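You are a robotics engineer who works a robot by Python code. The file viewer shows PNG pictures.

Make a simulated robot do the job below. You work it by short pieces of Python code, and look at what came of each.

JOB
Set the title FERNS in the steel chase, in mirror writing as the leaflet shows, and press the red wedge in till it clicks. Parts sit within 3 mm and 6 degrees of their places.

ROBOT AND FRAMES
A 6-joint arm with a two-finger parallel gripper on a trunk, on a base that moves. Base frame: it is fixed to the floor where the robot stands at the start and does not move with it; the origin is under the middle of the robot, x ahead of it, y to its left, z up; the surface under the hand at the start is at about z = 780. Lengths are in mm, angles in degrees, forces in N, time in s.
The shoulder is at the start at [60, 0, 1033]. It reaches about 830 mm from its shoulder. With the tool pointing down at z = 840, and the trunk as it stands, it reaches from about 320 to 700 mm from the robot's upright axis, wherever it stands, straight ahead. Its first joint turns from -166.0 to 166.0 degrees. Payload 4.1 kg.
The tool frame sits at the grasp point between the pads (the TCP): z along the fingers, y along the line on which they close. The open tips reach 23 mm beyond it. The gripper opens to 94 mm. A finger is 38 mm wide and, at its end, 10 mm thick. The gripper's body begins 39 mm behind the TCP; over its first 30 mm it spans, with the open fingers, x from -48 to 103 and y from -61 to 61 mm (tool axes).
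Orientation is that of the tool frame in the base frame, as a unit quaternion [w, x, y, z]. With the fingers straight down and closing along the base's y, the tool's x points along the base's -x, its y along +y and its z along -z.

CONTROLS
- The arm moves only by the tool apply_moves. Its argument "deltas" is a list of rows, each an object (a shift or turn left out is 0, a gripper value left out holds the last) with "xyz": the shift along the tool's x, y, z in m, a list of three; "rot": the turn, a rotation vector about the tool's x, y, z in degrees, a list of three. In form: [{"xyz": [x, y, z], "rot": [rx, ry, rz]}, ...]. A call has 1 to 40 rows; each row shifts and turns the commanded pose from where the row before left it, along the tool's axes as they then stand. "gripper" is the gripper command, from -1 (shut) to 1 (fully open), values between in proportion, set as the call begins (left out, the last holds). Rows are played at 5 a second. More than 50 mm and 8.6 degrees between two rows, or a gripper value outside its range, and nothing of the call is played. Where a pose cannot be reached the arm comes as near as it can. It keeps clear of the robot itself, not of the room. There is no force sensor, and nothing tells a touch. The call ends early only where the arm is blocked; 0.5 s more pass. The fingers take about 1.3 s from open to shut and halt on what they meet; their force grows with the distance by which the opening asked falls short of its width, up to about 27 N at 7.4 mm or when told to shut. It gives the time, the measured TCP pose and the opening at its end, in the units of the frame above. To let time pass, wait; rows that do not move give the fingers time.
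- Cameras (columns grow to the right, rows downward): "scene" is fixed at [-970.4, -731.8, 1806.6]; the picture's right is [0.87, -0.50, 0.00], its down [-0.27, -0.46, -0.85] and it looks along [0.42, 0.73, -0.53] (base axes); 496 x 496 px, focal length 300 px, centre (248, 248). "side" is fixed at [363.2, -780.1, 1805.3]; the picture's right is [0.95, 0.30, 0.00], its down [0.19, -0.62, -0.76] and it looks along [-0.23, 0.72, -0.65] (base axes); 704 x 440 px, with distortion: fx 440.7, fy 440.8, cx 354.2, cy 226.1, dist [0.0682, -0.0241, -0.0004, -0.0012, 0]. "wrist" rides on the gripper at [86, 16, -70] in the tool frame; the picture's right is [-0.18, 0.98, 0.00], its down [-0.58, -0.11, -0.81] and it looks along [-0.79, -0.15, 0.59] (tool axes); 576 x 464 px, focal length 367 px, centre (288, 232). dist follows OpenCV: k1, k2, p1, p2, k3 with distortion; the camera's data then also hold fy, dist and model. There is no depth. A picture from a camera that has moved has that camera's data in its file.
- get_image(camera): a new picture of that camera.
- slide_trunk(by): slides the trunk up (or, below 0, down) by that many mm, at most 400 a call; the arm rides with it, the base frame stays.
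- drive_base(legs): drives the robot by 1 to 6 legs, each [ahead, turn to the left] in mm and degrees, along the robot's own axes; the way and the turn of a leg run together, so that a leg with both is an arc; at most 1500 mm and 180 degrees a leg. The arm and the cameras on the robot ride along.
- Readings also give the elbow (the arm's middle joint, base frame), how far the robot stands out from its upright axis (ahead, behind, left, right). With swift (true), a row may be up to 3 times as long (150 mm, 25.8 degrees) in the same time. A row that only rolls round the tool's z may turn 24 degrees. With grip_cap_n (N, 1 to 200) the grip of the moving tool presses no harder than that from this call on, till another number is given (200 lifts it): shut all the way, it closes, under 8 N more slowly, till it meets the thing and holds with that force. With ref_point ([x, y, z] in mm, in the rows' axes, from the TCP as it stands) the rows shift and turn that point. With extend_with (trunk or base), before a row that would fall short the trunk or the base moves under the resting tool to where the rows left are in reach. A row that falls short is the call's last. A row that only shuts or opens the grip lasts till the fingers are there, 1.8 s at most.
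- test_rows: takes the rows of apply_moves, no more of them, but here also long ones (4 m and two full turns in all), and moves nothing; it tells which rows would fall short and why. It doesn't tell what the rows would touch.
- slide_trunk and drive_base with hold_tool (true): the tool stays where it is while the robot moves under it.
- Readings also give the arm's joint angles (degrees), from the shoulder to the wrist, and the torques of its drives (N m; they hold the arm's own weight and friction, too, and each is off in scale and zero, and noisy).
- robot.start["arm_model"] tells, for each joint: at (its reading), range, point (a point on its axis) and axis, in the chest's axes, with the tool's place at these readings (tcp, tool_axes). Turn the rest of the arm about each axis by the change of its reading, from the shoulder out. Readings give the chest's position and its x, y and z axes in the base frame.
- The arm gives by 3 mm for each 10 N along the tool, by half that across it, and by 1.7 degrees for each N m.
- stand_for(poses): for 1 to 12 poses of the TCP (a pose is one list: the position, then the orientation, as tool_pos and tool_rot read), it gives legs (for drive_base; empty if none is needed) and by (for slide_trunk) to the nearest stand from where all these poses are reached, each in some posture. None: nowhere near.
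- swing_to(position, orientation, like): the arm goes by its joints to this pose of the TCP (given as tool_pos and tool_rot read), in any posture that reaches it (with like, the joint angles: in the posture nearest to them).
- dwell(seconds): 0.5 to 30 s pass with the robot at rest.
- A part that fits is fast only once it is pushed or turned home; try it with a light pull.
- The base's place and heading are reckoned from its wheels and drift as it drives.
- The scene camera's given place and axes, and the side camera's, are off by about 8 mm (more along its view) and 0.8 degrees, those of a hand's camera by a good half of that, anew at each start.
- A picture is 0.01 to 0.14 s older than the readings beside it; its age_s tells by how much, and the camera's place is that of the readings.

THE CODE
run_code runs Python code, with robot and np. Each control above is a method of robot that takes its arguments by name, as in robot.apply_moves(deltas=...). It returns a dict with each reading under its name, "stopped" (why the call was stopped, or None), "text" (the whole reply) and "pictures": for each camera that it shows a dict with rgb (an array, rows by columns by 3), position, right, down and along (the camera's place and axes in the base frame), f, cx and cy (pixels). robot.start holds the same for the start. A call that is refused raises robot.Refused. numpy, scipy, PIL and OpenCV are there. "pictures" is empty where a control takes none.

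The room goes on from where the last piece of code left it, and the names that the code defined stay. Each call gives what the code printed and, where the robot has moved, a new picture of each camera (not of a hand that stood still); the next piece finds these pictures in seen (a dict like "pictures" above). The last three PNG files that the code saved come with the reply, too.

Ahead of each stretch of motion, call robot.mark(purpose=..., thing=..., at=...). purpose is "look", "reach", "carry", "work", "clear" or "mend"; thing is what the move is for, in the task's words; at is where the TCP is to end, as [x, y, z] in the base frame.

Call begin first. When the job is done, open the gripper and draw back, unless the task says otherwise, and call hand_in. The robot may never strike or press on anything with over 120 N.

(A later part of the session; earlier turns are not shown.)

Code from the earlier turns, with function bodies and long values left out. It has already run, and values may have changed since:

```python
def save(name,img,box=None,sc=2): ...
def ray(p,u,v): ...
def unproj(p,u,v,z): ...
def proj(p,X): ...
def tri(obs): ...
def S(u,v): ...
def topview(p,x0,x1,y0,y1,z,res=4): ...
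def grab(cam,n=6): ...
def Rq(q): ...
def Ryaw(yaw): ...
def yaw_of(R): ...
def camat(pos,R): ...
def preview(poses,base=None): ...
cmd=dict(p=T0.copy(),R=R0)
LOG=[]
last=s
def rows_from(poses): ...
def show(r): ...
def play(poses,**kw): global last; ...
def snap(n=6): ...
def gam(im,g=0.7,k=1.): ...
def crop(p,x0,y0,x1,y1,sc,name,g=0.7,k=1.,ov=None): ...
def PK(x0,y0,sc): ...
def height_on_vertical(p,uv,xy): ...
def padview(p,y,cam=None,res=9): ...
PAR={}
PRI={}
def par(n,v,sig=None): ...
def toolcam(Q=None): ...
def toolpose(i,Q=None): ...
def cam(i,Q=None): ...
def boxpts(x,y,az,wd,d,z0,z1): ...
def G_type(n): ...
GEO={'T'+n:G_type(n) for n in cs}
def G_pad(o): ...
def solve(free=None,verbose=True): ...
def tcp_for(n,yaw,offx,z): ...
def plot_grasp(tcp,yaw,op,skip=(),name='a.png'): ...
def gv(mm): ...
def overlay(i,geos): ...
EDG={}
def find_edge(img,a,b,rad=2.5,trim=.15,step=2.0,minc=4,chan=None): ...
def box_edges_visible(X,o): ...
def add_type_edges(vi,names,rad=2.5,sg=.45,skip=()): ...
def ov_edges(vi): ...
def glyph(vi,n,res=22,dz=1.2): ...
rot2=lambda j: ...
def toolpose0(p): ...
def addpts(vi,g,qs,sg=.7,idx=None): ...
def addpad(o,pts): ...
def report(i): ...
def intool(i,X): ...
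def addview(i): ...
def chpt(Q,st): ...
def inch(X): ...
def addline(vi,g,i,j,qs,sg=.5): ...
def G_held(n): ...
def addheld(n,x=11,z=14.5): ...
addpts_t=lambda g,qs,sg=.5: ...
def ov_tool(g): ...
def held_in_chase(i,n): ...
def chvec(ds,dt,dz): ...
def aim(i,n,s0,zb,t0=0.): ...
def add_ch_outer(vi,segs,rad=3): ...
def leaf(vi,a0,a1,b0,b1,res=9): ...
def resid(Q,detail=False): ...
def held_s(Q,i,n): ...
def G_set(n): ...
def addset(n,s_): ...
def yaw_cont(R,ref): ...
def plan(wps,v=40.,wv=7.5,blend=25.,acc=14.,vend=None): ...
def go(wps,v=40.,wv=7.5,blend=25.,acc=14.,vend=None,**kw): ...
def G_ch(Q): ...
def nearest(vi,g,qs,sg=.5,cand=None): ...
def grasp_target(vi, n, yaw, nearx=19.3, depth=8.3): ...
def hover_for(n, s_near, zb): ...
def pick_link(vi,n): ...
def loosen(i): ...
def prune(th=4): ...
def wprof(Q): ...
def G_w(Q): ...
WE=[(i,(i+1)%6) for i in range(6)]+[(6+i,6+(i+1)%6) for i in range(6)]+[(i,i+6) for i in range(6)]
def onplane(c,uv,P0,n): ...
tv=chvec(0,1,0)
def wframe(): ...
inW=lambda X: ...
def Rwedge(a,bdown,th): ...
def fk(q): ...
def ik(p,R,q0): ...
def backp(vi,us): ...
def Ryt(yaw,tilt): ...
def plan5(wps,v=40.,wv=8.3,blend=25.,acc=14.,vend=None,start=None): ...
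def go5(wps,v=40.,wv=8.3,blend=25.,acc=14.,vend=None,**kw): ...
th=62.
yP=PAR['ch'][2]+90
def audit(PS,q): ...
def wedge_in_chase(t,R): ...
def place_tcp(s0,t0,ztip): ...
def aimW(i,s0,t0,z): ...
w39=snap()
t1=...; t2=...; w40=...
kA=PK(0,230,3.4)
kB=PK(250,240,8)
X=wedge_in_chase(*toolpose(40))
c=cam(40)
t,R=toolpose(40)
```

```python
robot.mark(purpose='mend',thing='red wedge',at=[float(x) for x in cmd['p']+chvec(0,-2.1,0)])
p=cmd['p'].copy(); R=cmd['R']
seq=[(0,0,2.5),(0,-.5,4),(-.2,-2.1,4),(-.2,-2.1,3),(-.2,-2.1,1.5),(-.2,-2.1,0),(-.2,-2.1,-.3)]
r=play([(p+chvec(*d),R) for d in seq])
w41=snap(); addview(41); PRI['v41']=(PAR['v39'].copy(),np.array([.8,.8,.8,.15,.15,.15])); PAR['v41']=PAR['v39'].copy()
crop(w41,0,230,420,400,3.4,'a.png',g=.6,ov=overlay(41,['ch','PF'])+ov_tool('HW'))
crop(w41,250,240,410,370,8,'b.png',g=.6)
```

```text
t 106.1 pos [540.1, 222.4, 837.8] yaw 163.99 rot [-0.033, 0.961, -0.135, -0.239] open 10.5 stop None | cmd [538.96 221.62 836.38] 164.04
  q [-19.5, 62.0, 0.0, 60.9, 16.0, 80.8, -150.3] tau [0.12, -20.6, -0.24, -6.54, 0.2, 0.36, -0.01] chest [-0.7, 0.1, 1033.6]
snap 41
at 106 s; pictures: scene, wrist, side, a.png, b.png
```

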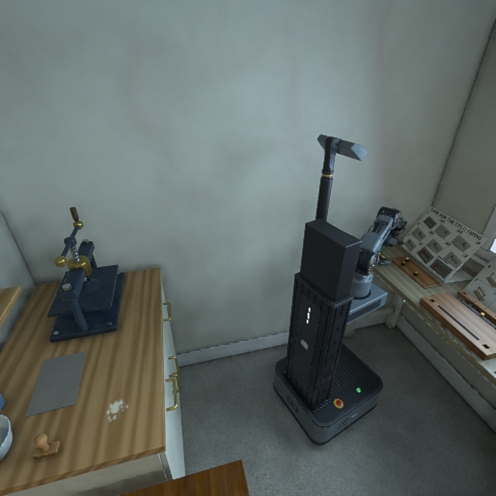

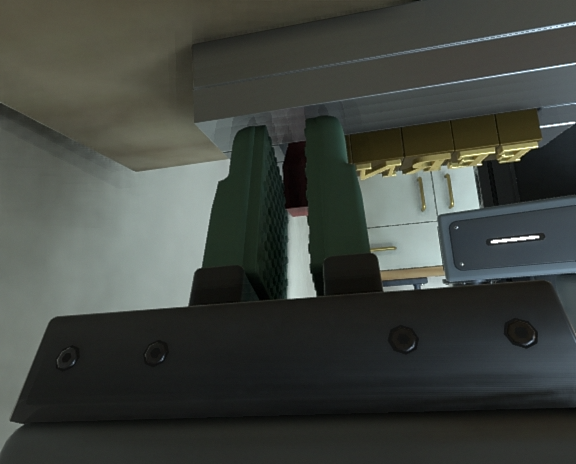

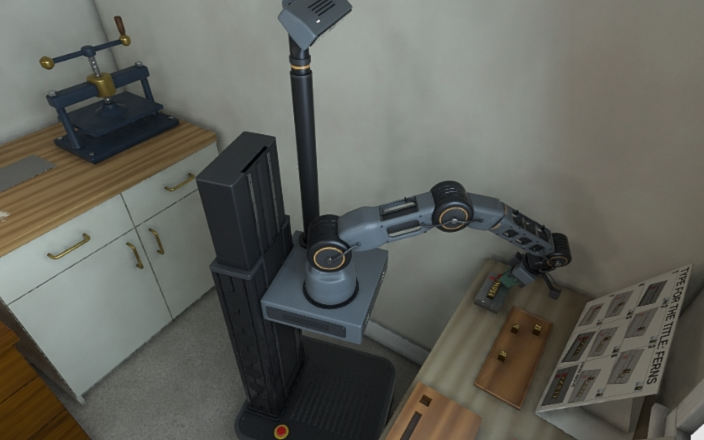

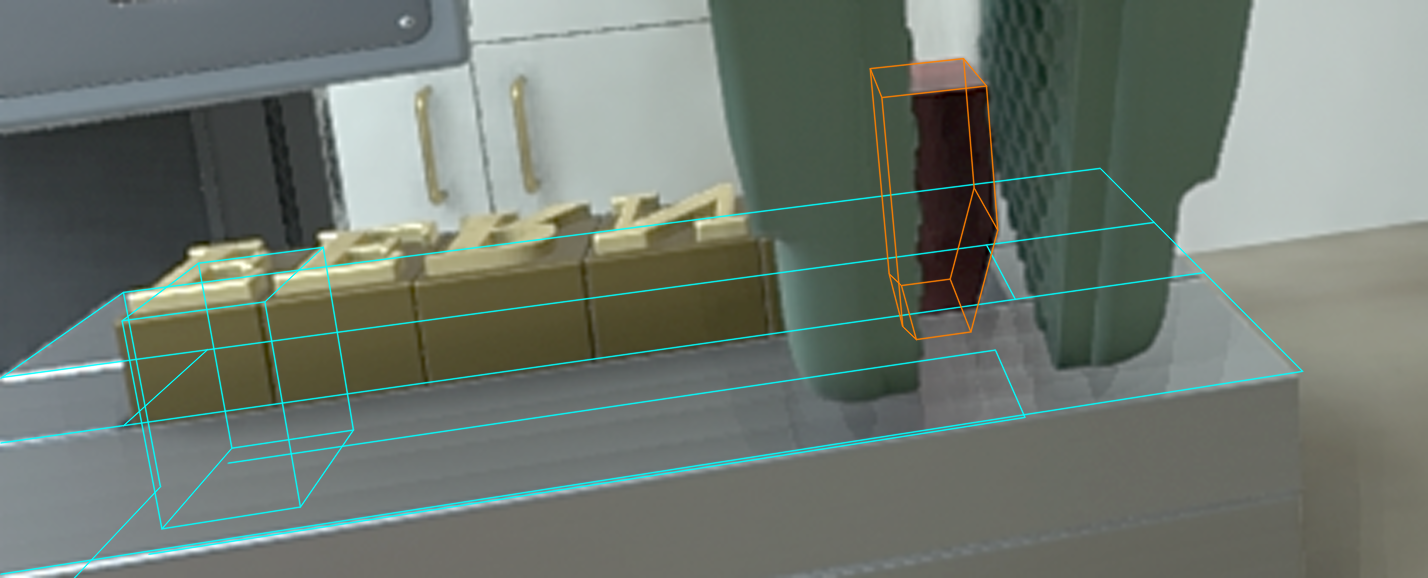

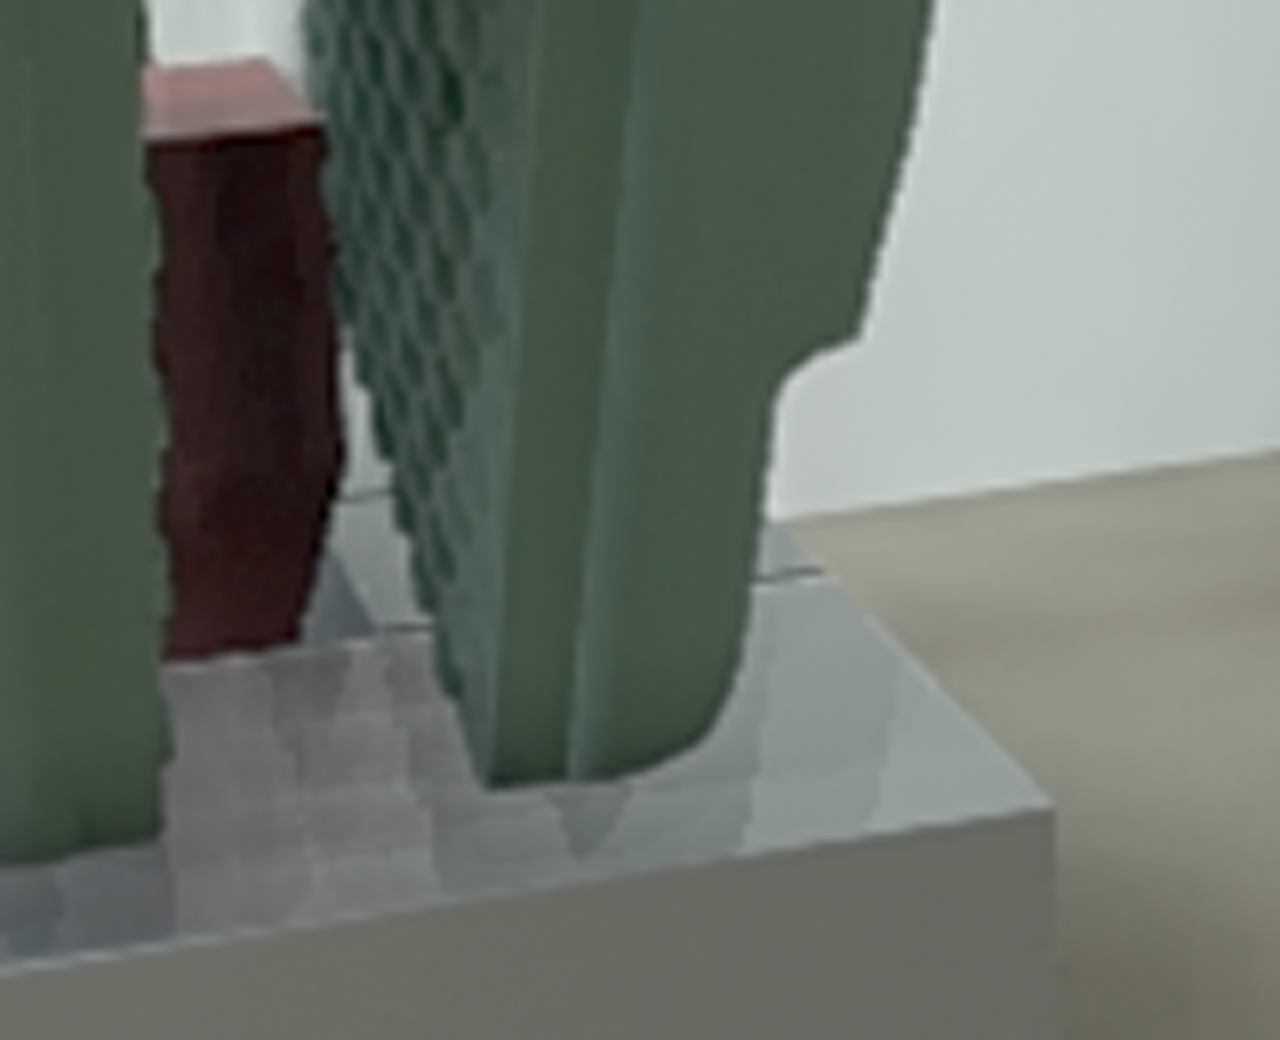

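```python
kA=PK(0,230,3.4); kB=PK(250,240,8)
addpts(41,'ch',{10:kB(1058,806),16:kB(825,570),2:kB(376,632)},.5); addpts(41,'ch',{21:kA(1301,494)},.8)
addline(41,'ch',9,10,[kB(10,971),kA(20,570)]); addline(41,'ch',14,17,[kB(345,501),kB(390,493),kA(120,364),kA(5,379)]); addline(41,'ch',15,16,[kA(5,442)])
addpts(41,'PF',{4:kA(117,322)},.8)
solve(['v41']); X=wedge_in_chase(*toolpose(41)); print(X[[0,6,4,10,3,9]])
t,R=toolpose(41); print('pad corner',inch(t+R.apply([[19,5.3,23],[19,-5.3,23]])))
```

```text
rms 0.7228571361727251 2639
v41 [ 0.71 -0.19  0.53  0.19  0.31 -0.09] +- [0.25 0.19 0.14 0.09 0.12 0.14]
[[ 75.61 -10.27  23.1 ]
 [ 75.56   6.1   23.02]
 [ 76.89 -10.4   -3.71]
 [ 76.84   5.98  -3.79]
 [ 82.83 -10.38  -3.72]
 [ 82.78   6.    -3.8 ]]
pad corner [[75.82 29.96  0.9 ]
 [86.42 29.97  0.91]]
at 106 s; pictures: none, as the robot has not moved
```

```python
robot.mark(purpose='clear',thing='red wedge',at=[float(x) for x in cmd['p']+[0,0,25]])
r=play([(cmd['p'],cmd['R'])]*3,gripper=gv(16.5))
w42=snap(); addview(42); PRI['v42']=(PAR['v41'].copy(),np.array([.5,.5,.5,.1,.1,.1])); PAR['v42']=PAR['v41'].copy()
crop(w42,0,230,420,400,3.4,'a.png',g=.6,ov=overlay(42,['ch','PF']))
crop(w42,230,240,390,370,8,'b.png',g=.6)
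```

```text
t 107.1 pos [540.2, 222.4, 837.7] yaw 163.99 rot [-0.033, 0.961, -0.135, -0.239] open 16.6 stop None | cmd [538.96 221.62 836.38] 164.04
  q [-19.5, 62.1, 0.0, 60.9, 16.0, 80.8, -150.3] tau [-0.69, -20.61, -0.04, -6.28, 0.3, 0.48, 0.02] chest [-0.7, 0.1, 1033.7]
snap 42
at 107 s; pictures: scene, wrist, side, a.png, b.png
```

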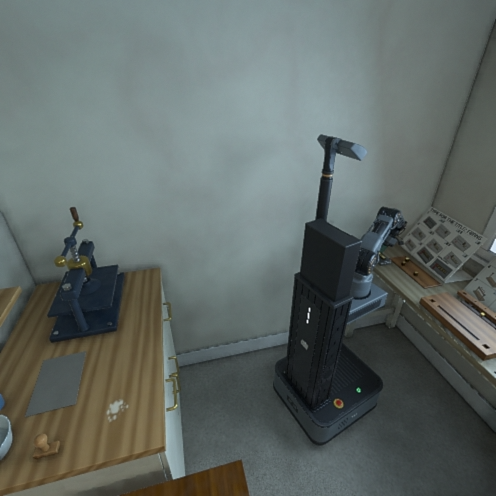

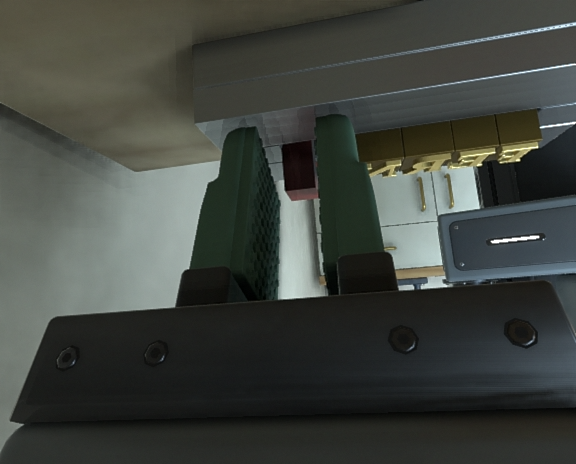

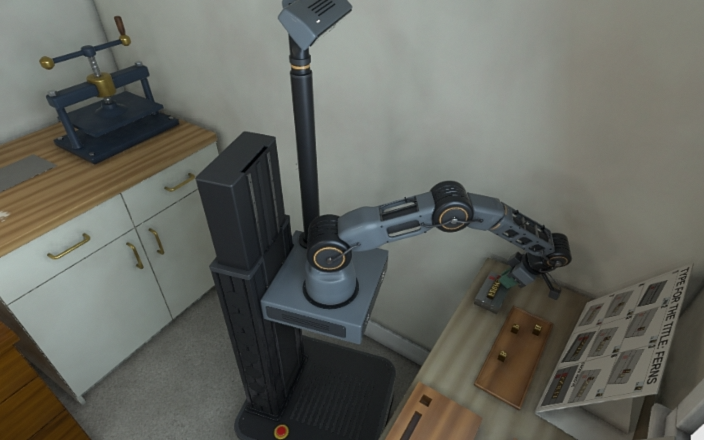

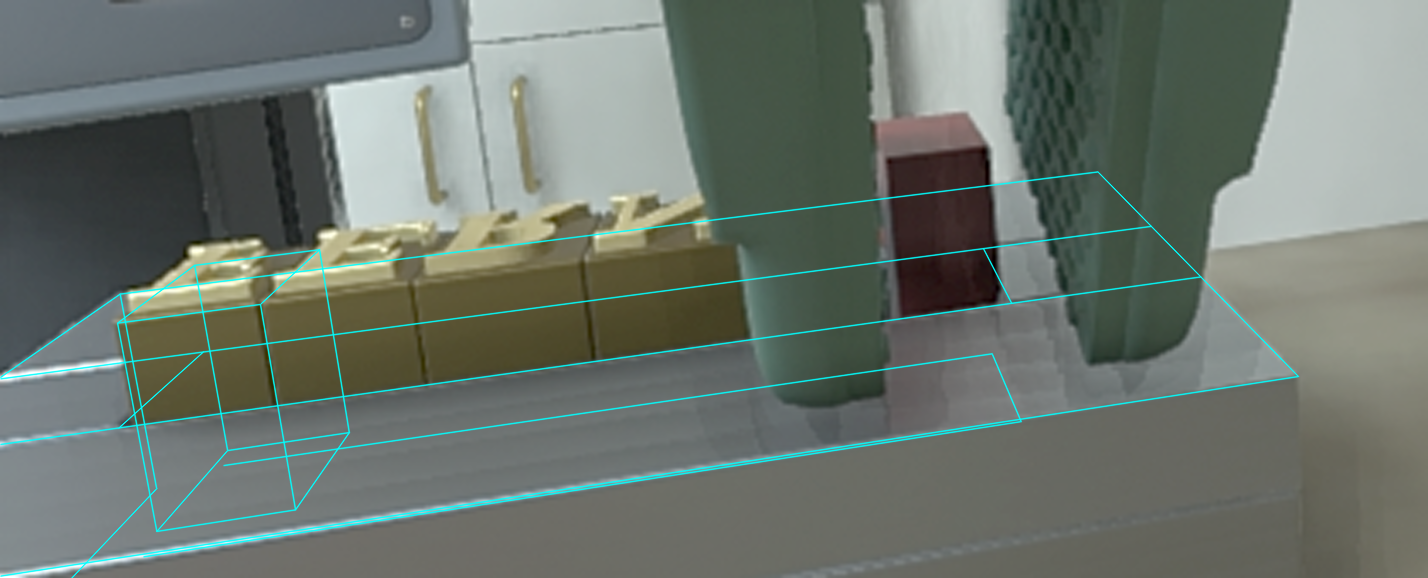

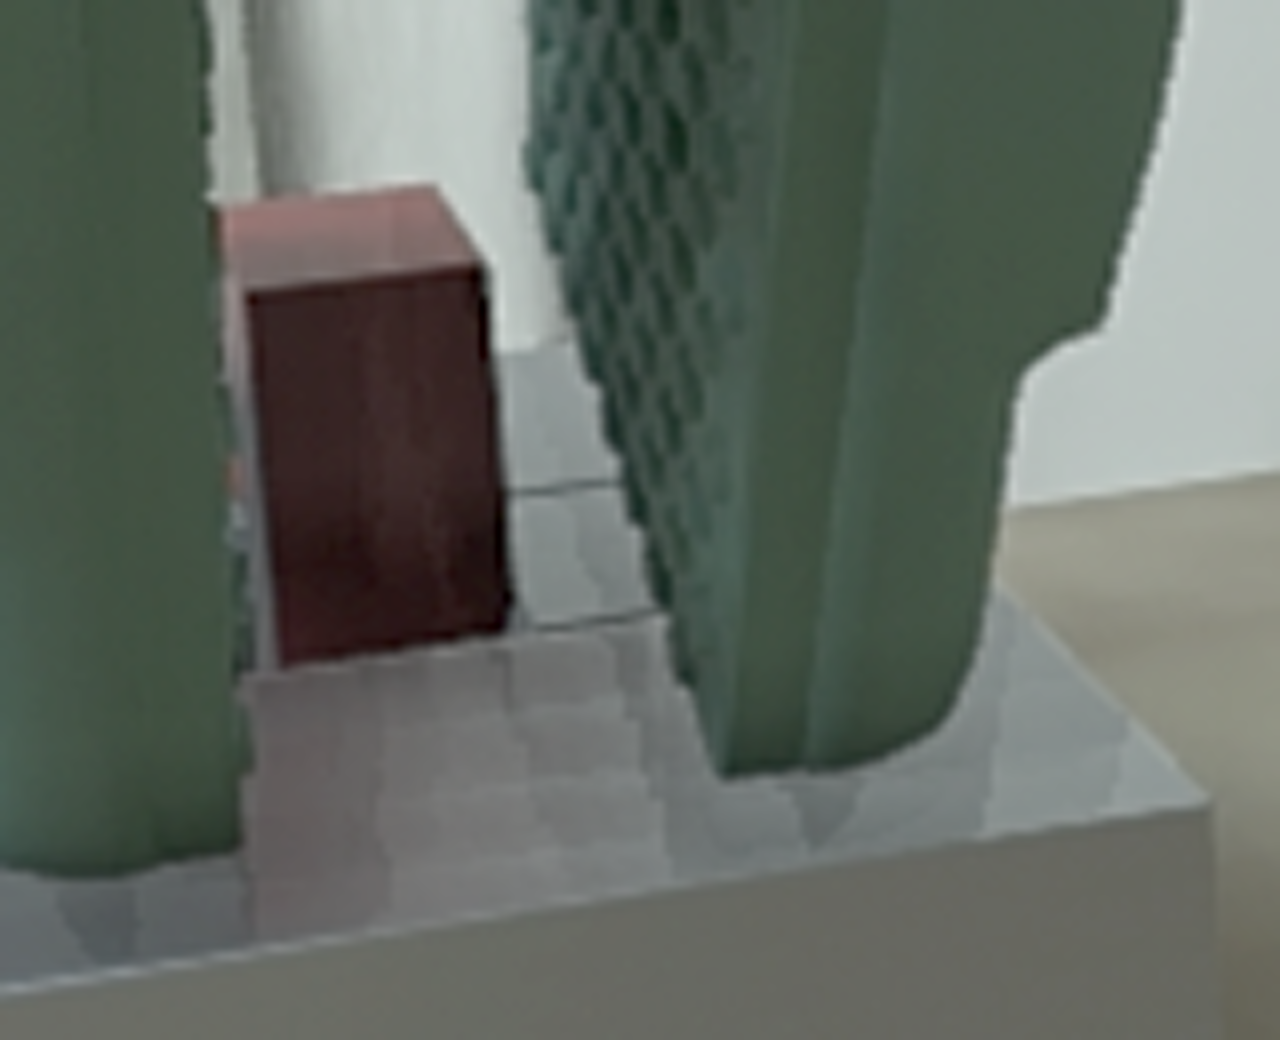

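```python
kB=PK(230,240,8); kA=PK(0,230,3.4)
addpts(42,'ch',{10:kB(1213,801),2:kB(531,629)},.5); addpts(42,'ch',{21:kA(1299,493)},.8); addline(42,'ch',9,10,[kB(10,992),kA(20,570)]); addline(42,'ch',14,17,[kB(520,492),kB(615,482),kA(120,363),kA(5,378)]); addline(42,'ch',15,16,[kA(5,441),kB(655,615)]); addpts(42,'PF',{4:kA(117,321)},.8)
solve(['v42']); c=cam(42)
for tt in(7.5,8.2,8.9): print(tt,[inch(onplane(c,kB(*q),chpt(PAR,[0,tt,0])[0],tv)) for q in[(244,295),(487,263),(280,665),(513,610)]],inch(onplane(c,kB(435,184),chpt(PAR,[0,tt-16.4,0])[0],tv)))
```

```text
rms 0.7221458740549838 2661
v42 [ 0.9  -0.09  0.46  0.18  0.31 -0.09] +- [0.24 0.16 0.13 0.07 0.09 0.09]
7.5 [array([75.46,  7.5 , 16.6 ]), array([86.39,  7.5 , 16.72]), array([75.52,  7.5 , -0.58]), array([86.28,  7.5 ,  0.48])] [86.57 -8.9  16.73]
8.2 [array([75.42,  8.2 , 16.79]), array([86.28,  8.2 , 16.91]), array([75.47,  8.2 , -0.3 ]), array([86.18,  8.2 ,  0.75])] [86.47 -8.2  16.89]
8.9 [array([75.37,  8.9 , 16.98]), array([86.17,  8.9 , 17.1 ]), array([75.43,  8.9 , -0.02]), array([86.07,  8.9 ,  1.03])] [86.38 -7.5  17.06]
at 107 s; pictures: none, as the robot has not moved
```

```python
yaw=PAR['ch'][2]; OFF2=np.array([1.2,.25,1.1]); Tg=chpt(PAR,[94.7,0,29.5])[0]-OFF2; p=cmd['p']
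wps=[[p[0],p[1],p[2]+27,yP,th-90],[Tg[0],Tg[1],Tg[2]+25,yaw,0],[*Tg,yaw,0]]
PS3=plan5(wps,blend=[12,12],acc=8,vend=5); print(len(PS3),robot.test_rows(deltas=rows_from(PS3))['text'])
FP=[(x,y,23) for x in(-19,19) for y in(-22,22)]
print([round(inch(p_+R_.apply(FP))[:,2].min(),1) for p_,R_ in PS3]); q=audit(PS3,last['joint angles'])
robot.mark(purpose='reach',thing='red wedge',at=[float(x) for x in Tg])
r=go5(wps,blend=[12,12],acc=8,vend=5,gripper=gv(24))
w43=snap(); addview(43); PRI['v43']=(np.r_[OFF2,0,0,0],np.array([.8,.8,.8,.12,.12,.12])); PAR['v43']=PRI['v43'][0].copy()
par('PW',[75.45,0,16.85,0],[1,.7,2,1.5])
def G_pw(Q):
    s_,t_,z,a=Q['PW']; P_=wprof(Q); B=Q['Wd'][2]; sa=np.radians(a)
    return chpt(Q,[[s_+n_+sa*a_,t_+j*B/2,z-a_+sa*n_] for j in(-1,1) for a_,n_ in P_])
GEO['PW']=G_pw; EDG['PW']=WE
save('a.png',np.hstack([crop(w43,240,250,345,400,6.5,None,g=.6),crop(w43,240,250,345,400,6.5,None,g=.6,ov=overlay(43,['PW','PS','ch']))]),None,1)
```

```text
19 every row is in reach
[np.float64(4.9), np.float64(17.1), np.float64(27.4), np.float64(27.4), np.float64(27.5), np.float64(27.6), np.float64(27.7), np.float64(27.9), np.float64(28.2), np.float64(28.5), np.float64(28.8), np.float64(29.2), np.float64(29.5), np.float64(29.8), np.float64(30.1), np.float64(28.3), np.float64(16.0), np.float64(8.3), np.float64(5.4)]
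0 [539. 222. 841.] [ -20.   62.    0.   62.   16.   81. -150.] lowest 812 leaflet 98 wrist [619. 199. 997.] 211 s max 131
2 [538. 222. 863.] [ -19.   58.    0.   64.   17.   80. -148.] lowest 834 leaflet 112 wrist [ 614.  196. 1021.] 226 s max 132
4 [536. 225. 863.] [ -19.   53.    0.   72.   19.   71. -138.] lowest 834 leaflet 122 wrist [ 595.  189. 1026.] 242 s max 134
6 [532. 228. 862.] [ -20.   49.    0.   80.   20.   60. -124.] lowest 834 leaflet 141 wrist [ 570.  188. 1030.] 264 s max 135
8 [529. 232. 862.] [ -22.   45.    0.   86.   17.   52. -107.] lowest 835 leaflet 166 wrist [ 547.  195. 1034.] 286 s max 135
10 [525. 235. 861.] [-24.  44.   0.  89.  12.  47. -86.] lowest 836 leaflet 194 wrist [ 530.  209. 1036.] 305 s max 137
12 [522. 238. 861.] [-26.  43.   0.  89.   5.  46. -66.] lowest 836 leaflet 198 wrist [ 522.  224. 1037.] 317 s max 141
14 [520. 240. 860.] [-27.  44.   0.  88.   1.  47. -52.] lowest 837 leaflet 202 wrist [ 519.  236. 1037.] 323 s max 142
16 [519. 241. 846.] [-28.  46.   0.  88.  -0.  47. -46.] lowest 823 leaflet 197 wrist [ 519.  241. 1023.] 317 s max 142
18 [519. 241. 835.] [-28.  47.   0.  87.  -0.  46. -46.] lowest 812 leaflet 192 wrist [ 519.  241. 1012.] 312 s max 142
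t 111.2 pos [520.7, 242.2, 836.0] yaw 74.06 rot [0.002, -0.602, 0.798, 0.0] open 23.7 stop None | cmd [518.99 240.92 835.14] 74.04
  q [-27.7, 46.6, 0.0, 87.3, 0.0, 46.0, -46.4] tau [-0.34, -18.45, -0.06, -6.05, 0.05, -0.02, -0.03] chest [-0.7, 0.1, 1033.7]
snap 43
at 111 s; pictures: scene, wrist, side, a.png
```

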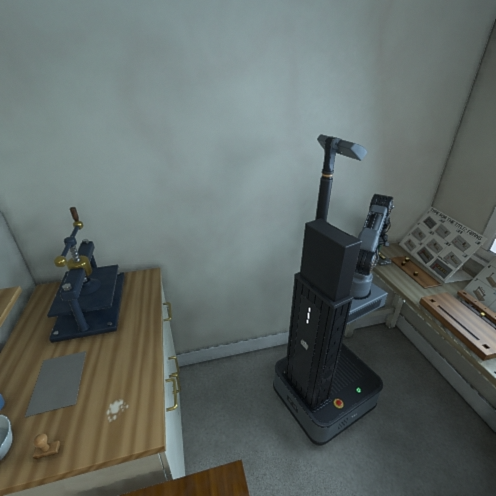

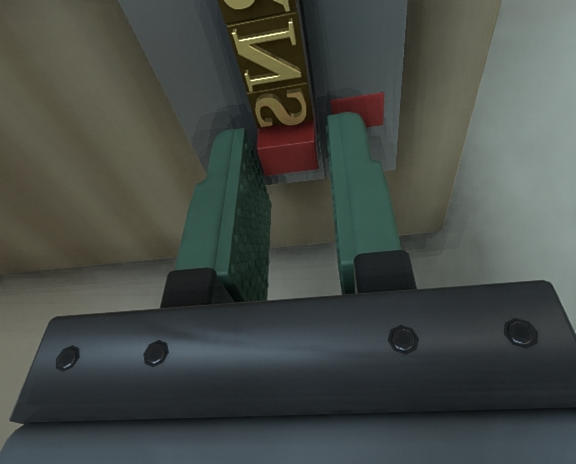

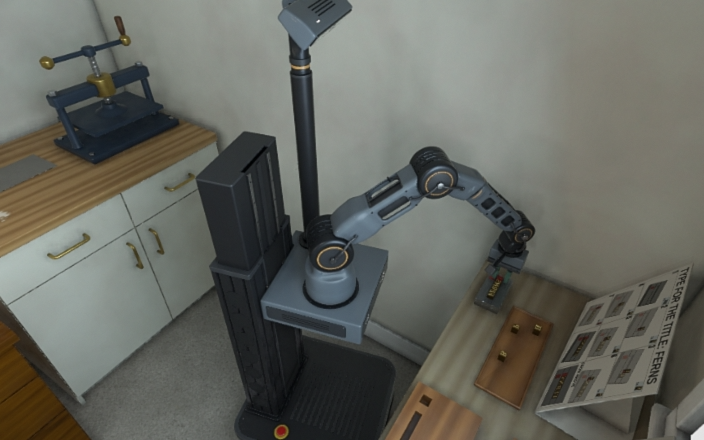

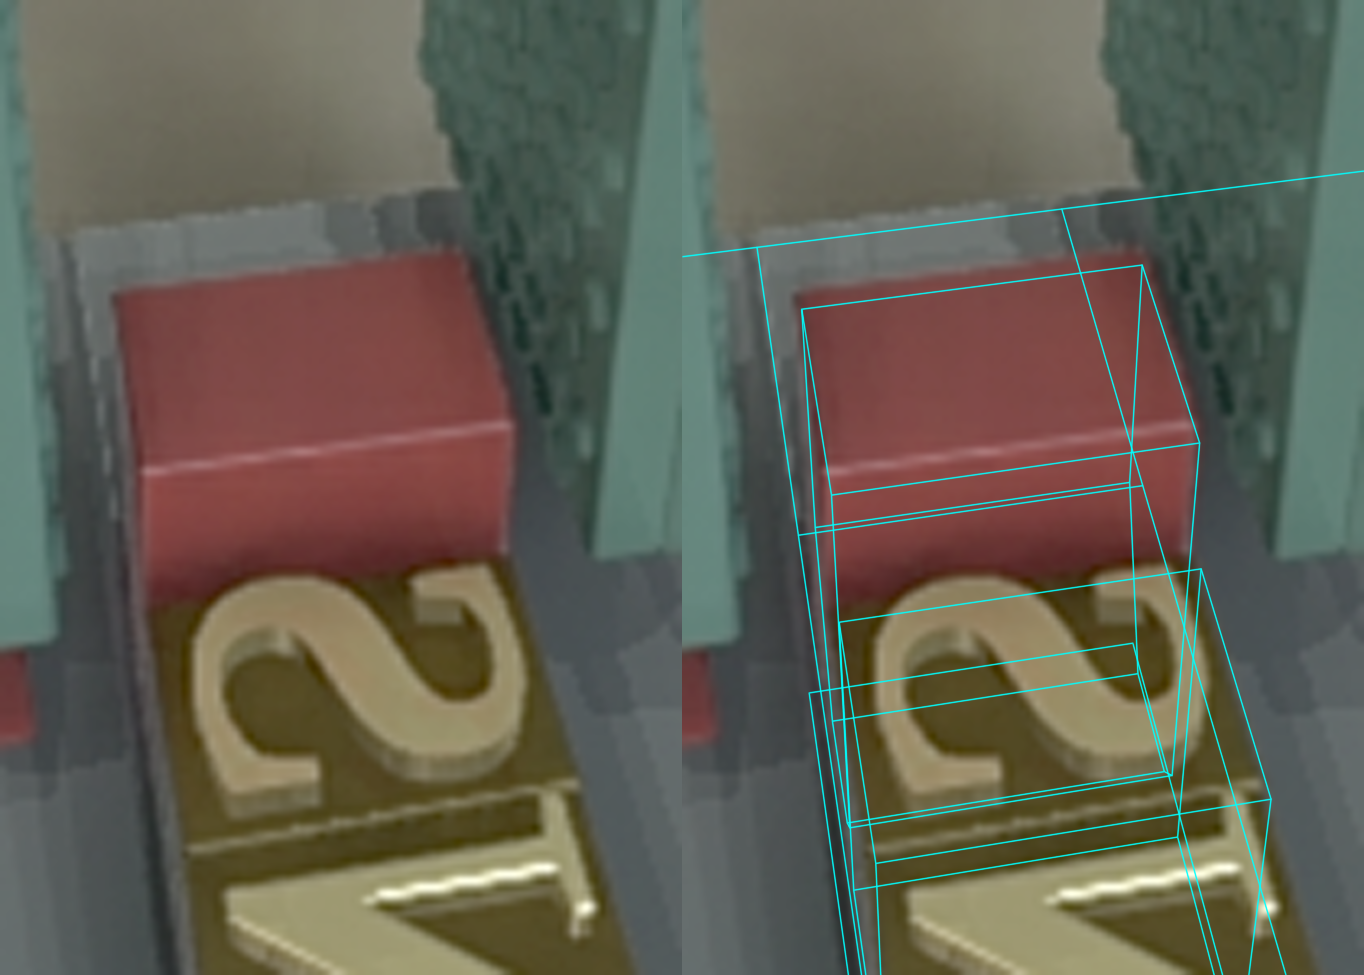

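```python
kA=PK(240,250,6.5)
addpts(43,'PS',{7:kA(185,852),4:kA(581,785),6:kA(148,610),5:kA(510,553)},.5); addline(43,'PN2',4,5,[kA(640,965)])
addpts(43,'ch',{17:kA(66,236),16:kA(374,200)},.7); addline(43,'ch',10,11,[kA(200,215),kA(440,187)])
addpts(43,'PW',{0:kA(140,473),6:kA(515,424),1:kA(113,294),7:kA(462,248)},.5)
addpts(42,'PW',{6:kB(244,295),7:kB(487,263),1:kB(435,184)},.5); addline(42,'PW',6,11,[kB(280,665)])
solve(['v43'],verbose=False); add_ch_outer(43,[(8,11,0.53,.68),(8,11,.88,.99),(9,10,.55,.78),(10,11,.9,.99)])
solve(['v43','PW']); t,R=toolpose(43); print(inch(t+R.apply([[19,8.2,23],[19,-8.2,23]])))
```

```text
rms 0.718605317102836 2728
v43 [ 1.46  0.08  0.1  -0.07 -0.02 -0.  ] +- [0.08 0.12 0.13 0.1  0.1  0.08]
PW [75.41  0.13 16.96 -0.06] +- [0.09 0.1  0.11 0.52]
[[75.59 -7.89  5.51]
 [75.59  8.51  5.52]]
at 111 s; pictures: none, as the robot has not moved
```

```python
p=cmd['p']+chvec(0,-.2,0); R=cmd['R']
r=play([(p,R)]*3,gripper=-1,grip_cap_n=200); tau0=np.array(r['joint torques'])
w44=snap(); addview(44); PRI['v44']=(PAR['v43'].copy(),np.array([.5,.5,.5,.1,.1,.1])); PAR['v44']=PAR['v43'].copy()
robot.mark(purpose='work',thing='red wedge',at=[float(x) for x in p+[0,0,-1.5]])
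P0=p.copy()
r=play([(P0-[0,0,d],R) for d in(1,2.5,4,5.5,6.8,7.5,7.5)])
print('force about',(r['joint torques'][1]-tau0[1])/.52)
w45=snap(); addview(45); PRI['v45']=(PAR['v43']+[0,0,6,0,0,0],np.array([1,1,2,.4,.4,.15])); PAR['v45']=PRI['v45'][0].copy()
save('a.png',np.hstack([crop(w44,240,250,345,400,6.5,None,g=.6),crop(w45,240,250,345,400,6.5,None,g=.6)]),None,1)
```

```text
t 112.4 pos [520.7, 242.3, 835.9] yaw 74.06 rot [0.002, -0.602, 0.798, 0.0] open 16.0 stop None | cmd [518.8  240.98 835.14] 74.04
  q [-27.7, 46.6, 0.0, 87.3, 0.0, 46.0, -46.4] tau [-0.38, -18.27, -0.32, -6.18, 0.01, 0.04, -0.01] chest [-0.7, 0.1, 1033.7]
snap 44
t 113.9 pos [519.9, 241.4, 834.9] yaw 74.06 rot [0.001, -0.602, 0.798, 0.0] open 16.0 stop None | cmd [518.8  240.98 827.64] 74.04
  q [-27.6, 47.0, 0.0, 87.0, 0.0, 46.0, -46.4] tau [1.67, -12.35, -0.47, -2.87, -0.37, -0.45, -0.06] chest [-0.8, 0.8, 1031.9]
force about 11.384615384615383
snap 45
at 114 s; pictures: scene, wrist, side, a.png
```

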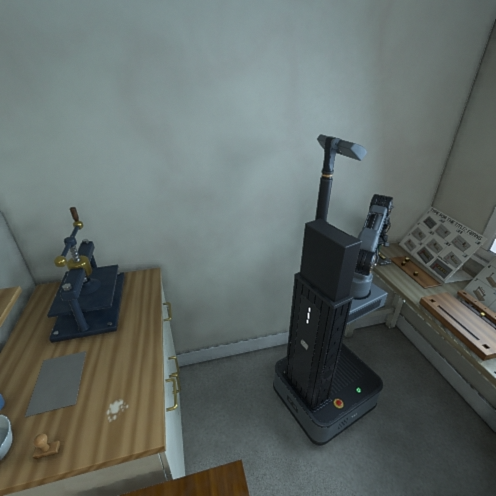

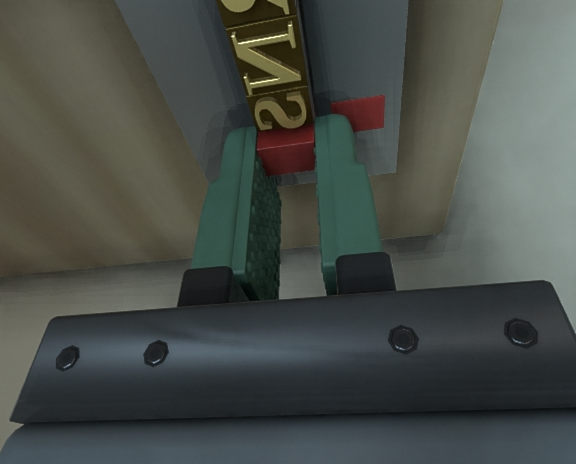

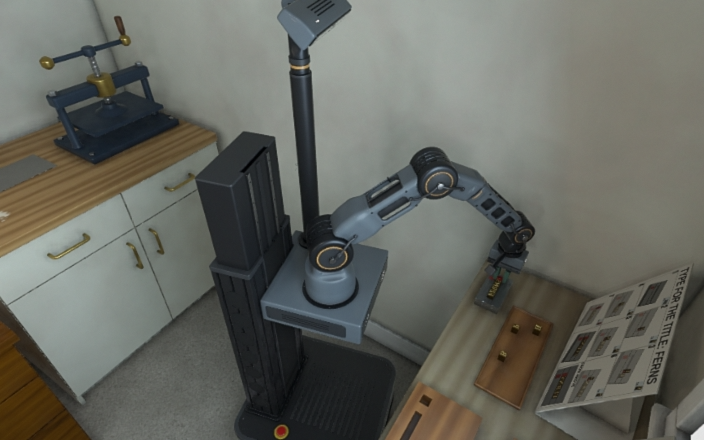

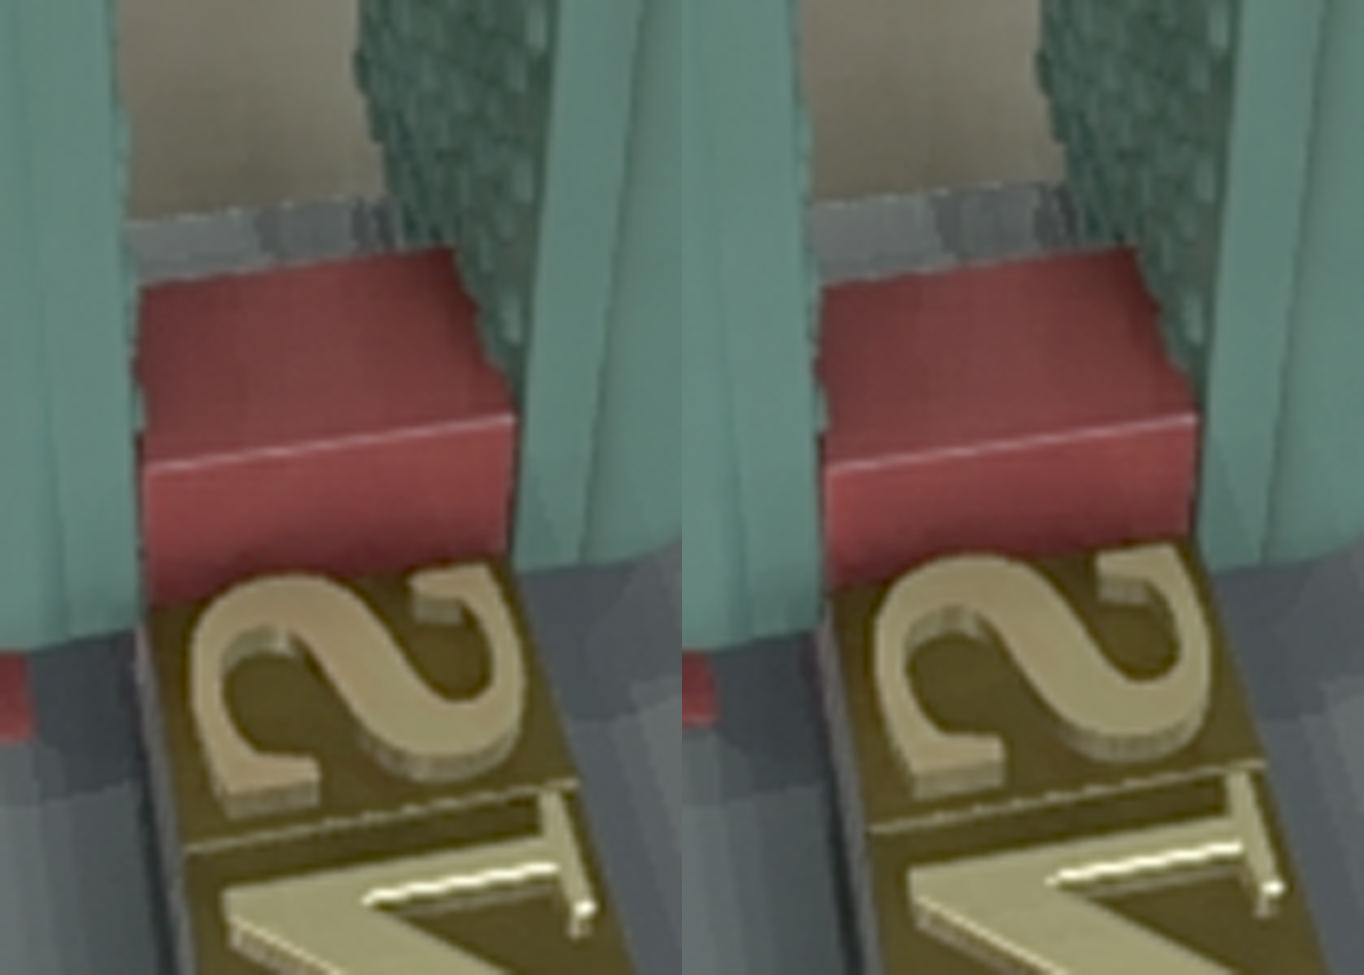

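```python
kA=PK(240,250,6.5); kA2=lambda X,Y:kA(X-682,Y)
def addpw(n): par(n,[75.4,0,15.7,0],[.5,.7,2,1.]); GEO[n]=lambda Q:G_pw({**Q,'PW':Q[n]}); EDG[n]=WE
addpw('PW2')
addpts(45,'PS',{7:kA2(867,832),4:kA2(1266,764),6:kA2(830,591),5:kA2(1193,536)},.5); addline(45,'PN2',4,5,[kA2(1328,965)])
addline(45,'ch',10,11,[kA2(830,203),kA2(1040,181)])
addpts(45,'PW2',{0:kA2(823,471),6:kA2(1198,416),7:kA2(1136,248)},.5); addline(45,'PW2',1,7,[kA2(830,287)])
solve(['v45'],verbose=False); add_ch_outer(45,[(8,11,0.53,.68),(8,11,.88,.99),(9,10,.55,.78),(10,11,.9,.99)])
solve(['v45','PW2']); t,R_=toolpose(45); print(inch(t+R_.apply([[19,8.2,23],[19,-8.2,23]])))
```

```text
rms 0.7138810815890261 2792
v45 [ 1.71  0.18  6.05 -0.31  0.18  0.01] +- [0.11 0.13 0.13 0.15 0.19 0.1 ]
PW2 [75.49  0.05 15.93 -1.58] +- [0.41 0.14 0.51 1.06]
[[75.63 -7.93  4.08]
 [75.63  8.47  4.05]]
at 114 s; pictures: none, as the robot has not moved
```

```python
r=play([(P0-[0,0,d],R) for d in(9,10.5,11.5,11.5)])
print('force about',(r['joint torques'][1]-tau0[1])/.52)
w46=snap(3)
r=play([(P0-[0,0,d],R) for d in(9,6,3,1,-.5,-1.8,-1.8,-1.8)])
print('force about',(r['joint torques'][1]-tau0[1])/.52)
w47=snap(); addview(47); PRI['v47']=(PAR['v43']+[0,0,-2,0,0,0],np.array([1,1,2,.4,.4,.15])); PAR['v47']=PRI['v47'][0].copy()
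save('a.png',np.hstack([crop(w,250,265,335,385,5.5,None,g=.6) for w in(w44,w46,w47)]),None,1)
save('b.png',np.hstack([crop(w45,240,250,345,400,6.5,None,g=.6),crop(w47,240,250,345,400,6.5,None,g=.6)]),None,1)
```

```text
t 114.8 pos [519.8, 241.4, 834.8] yaw 73.99 rot [0.001, -0.602, 0.799, -0.003] open 16.0 stop None | cmd [518.8  240.98 823.64] 74.04
  q [-27.8, 47.1, 0.0, 87.0, -0.3, 45.9, -46.1] tau [0.44, -8.24, -0.27, -1.1, -0.12, -0.43, -0.03] chest [-1.1, 0.5, 1031.9]
force about 19.288461538461537
snap 46
t 116.5 pos [519.9, 241.2, 834.7] yaw 74.15 rot [0.001, -0.603, 0.798, 0.001] open 16.0 stop None | cmd [518.8  240.98 836.94] 74.04
  q [-27.6, 46.6, 0.0, 87.6, 0.3, 45.6, -46.7] tau [1.29, -20.84, -0.26, -7.1, -0.48, 0.5, -0.04] chest [0.3, 0.9, 1032.6]
force about -4.9423076923076925
snap 47
at 117 s; pictures: scene, wrist, side, a.png, b.png
```

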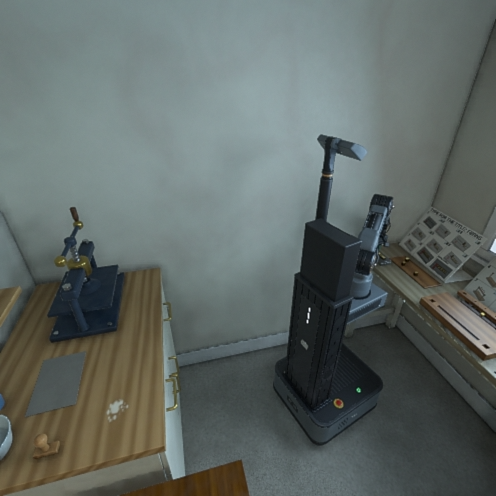

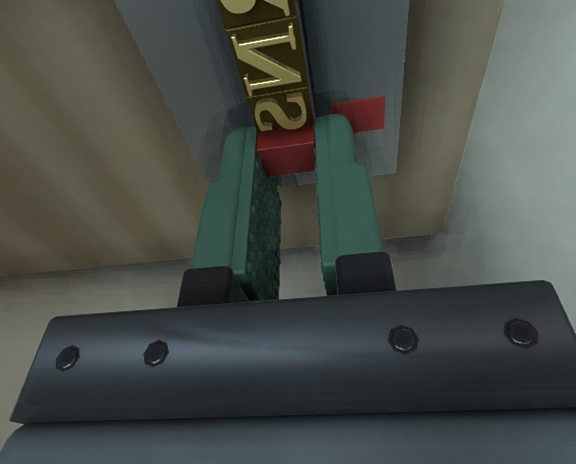

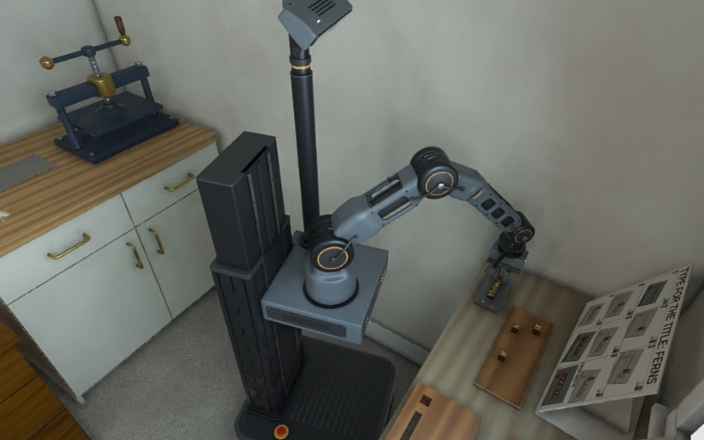

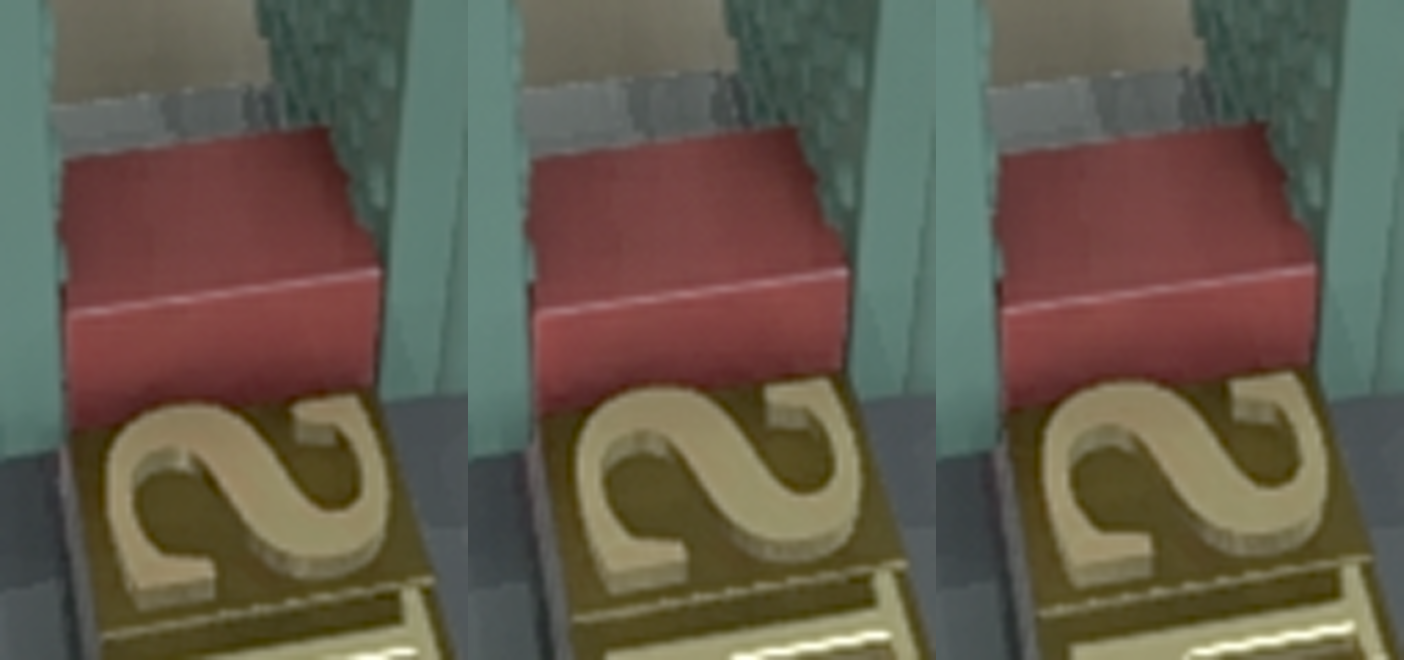

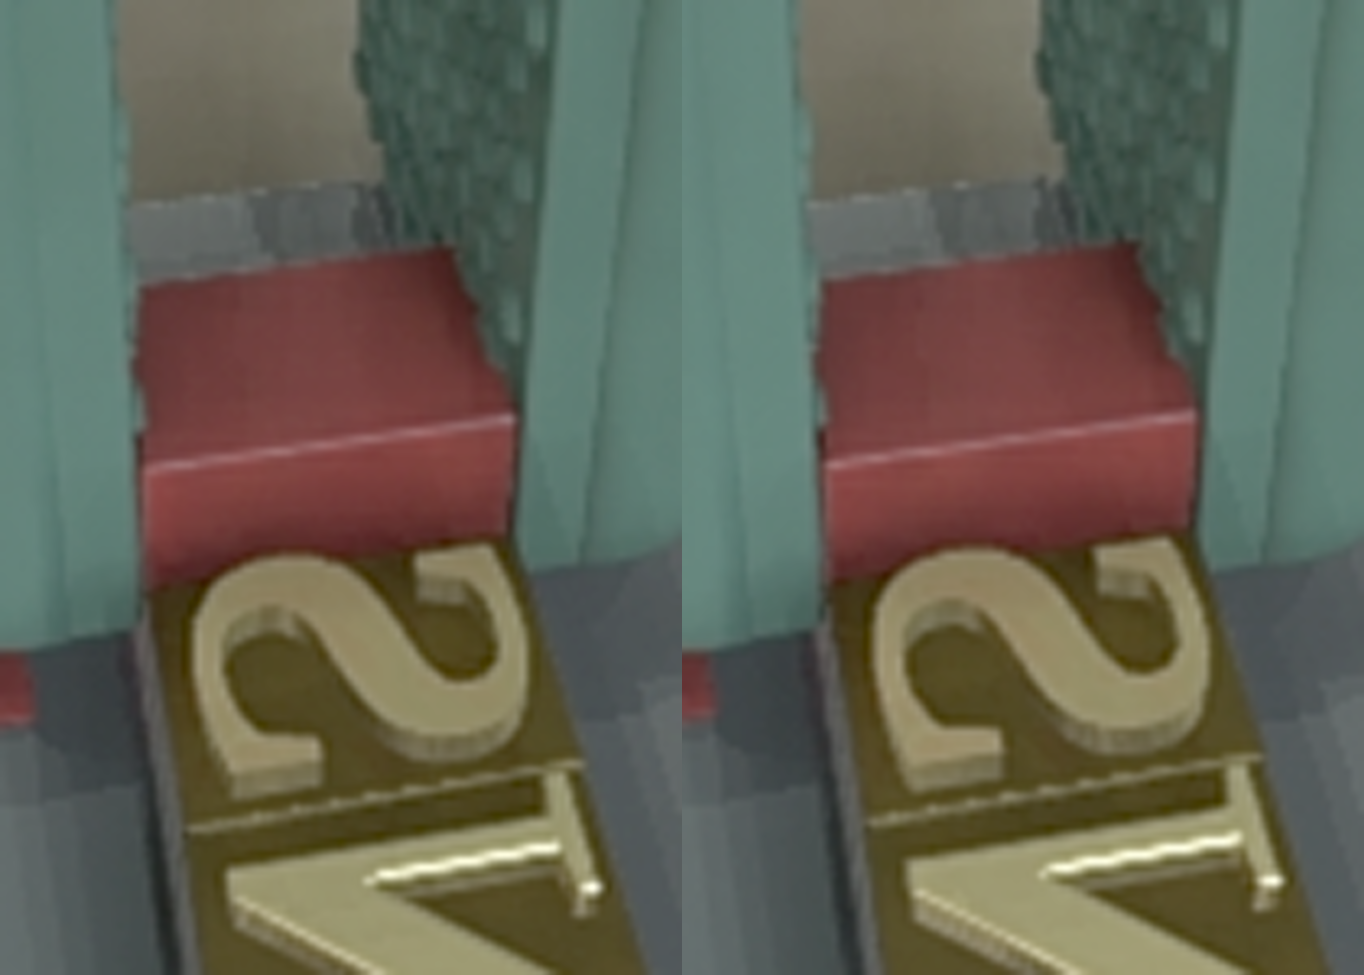

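```python
Tend=chpt(PAR,[5,0,105])[0]
robot.mark(purpose='clear',thing='red wedge',at=[float(x) for x in Tend])
r=play([(P0-[0,0,.8],R)]*2)
r=play([(cmd['p'],R)]*2,gripper=gv(28))
w48=snap(); addview(48); PRI['v48']=(PAR['v43'].copy(),np.array([1,1,1,.15,.15,.15])); PAR['v48']=PRI['v48'][0].copy()
p=cmd['p']
r=go5([[p[0],p[1],p[2]+45,yaw,0],[*Tend,yaw,0]],blend=25,acc=10,gripper=1)
w49=snap(); addview(49); PRI['v49']=(PAR['v43'].copy(),np.array([1,1,1,.15,.15,.15])); PAR['v49']=PRI['v49'][0].copy()
save('a.png',np.hstack([crop(w43,240,250,345,400,6.5,None,g=.6),crop(w48,240,250,345,400,6.5,None,g=.6)]),None,1)
crop(w49,190,240,390,464,5,'b.png',g=.6)
```

```text
t 117.0 pos [519.8, 241.2, 834.7] yaw 74.15 rot [0.002, -0.603, 0.798, 0.001] open 16.0 stop None | cmd [518.8  240.98 834.34] 74.04
  q [-27.6, 46.6, 0.0, 87.6, 0.1, 45.5, -46.5] tau [0.31, -18.95, 0.0, -5.52, -0.25, 0.68, -0.01] chest [0.1, 0.7, 1032.8]
t 118.0 pos [519.7, 239.3, 836.2] yaw 74.15 rot [0.002, -0.603, 0.798, 0.001] open 27.8 stop None | cmd [518.8  240.98 834.34] 74.04
  q [-27.5, 46.5, 0.0, 87.6, 0.1, 45.6, -46.6] tau [-0.51, -17.85, -0.26, -6.21, -0.01, 0.06, 0.03] chest [-0.1, 0.4, 1032.7]
snap 48
t 119.9 pos [496.3, 154.3, 912.0] yaw 74.06 rot [0.001, -0.602, 0.798, -0.001] open 94.1 stop None | cmd [495.52 154.93 911.74] 74.04
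  q [-19.4, 29.8, 0.0, 101.7, -0.1, 48.3, -54.6] tau [-0.94, -14.43, -0.3, -6.73, -0.1, 0.11, 0.05] chest [-1.0, -0.8, 1032.5]
snap 49
at 120 s; pictures: scene, wrist, side, a.png, b.png
```

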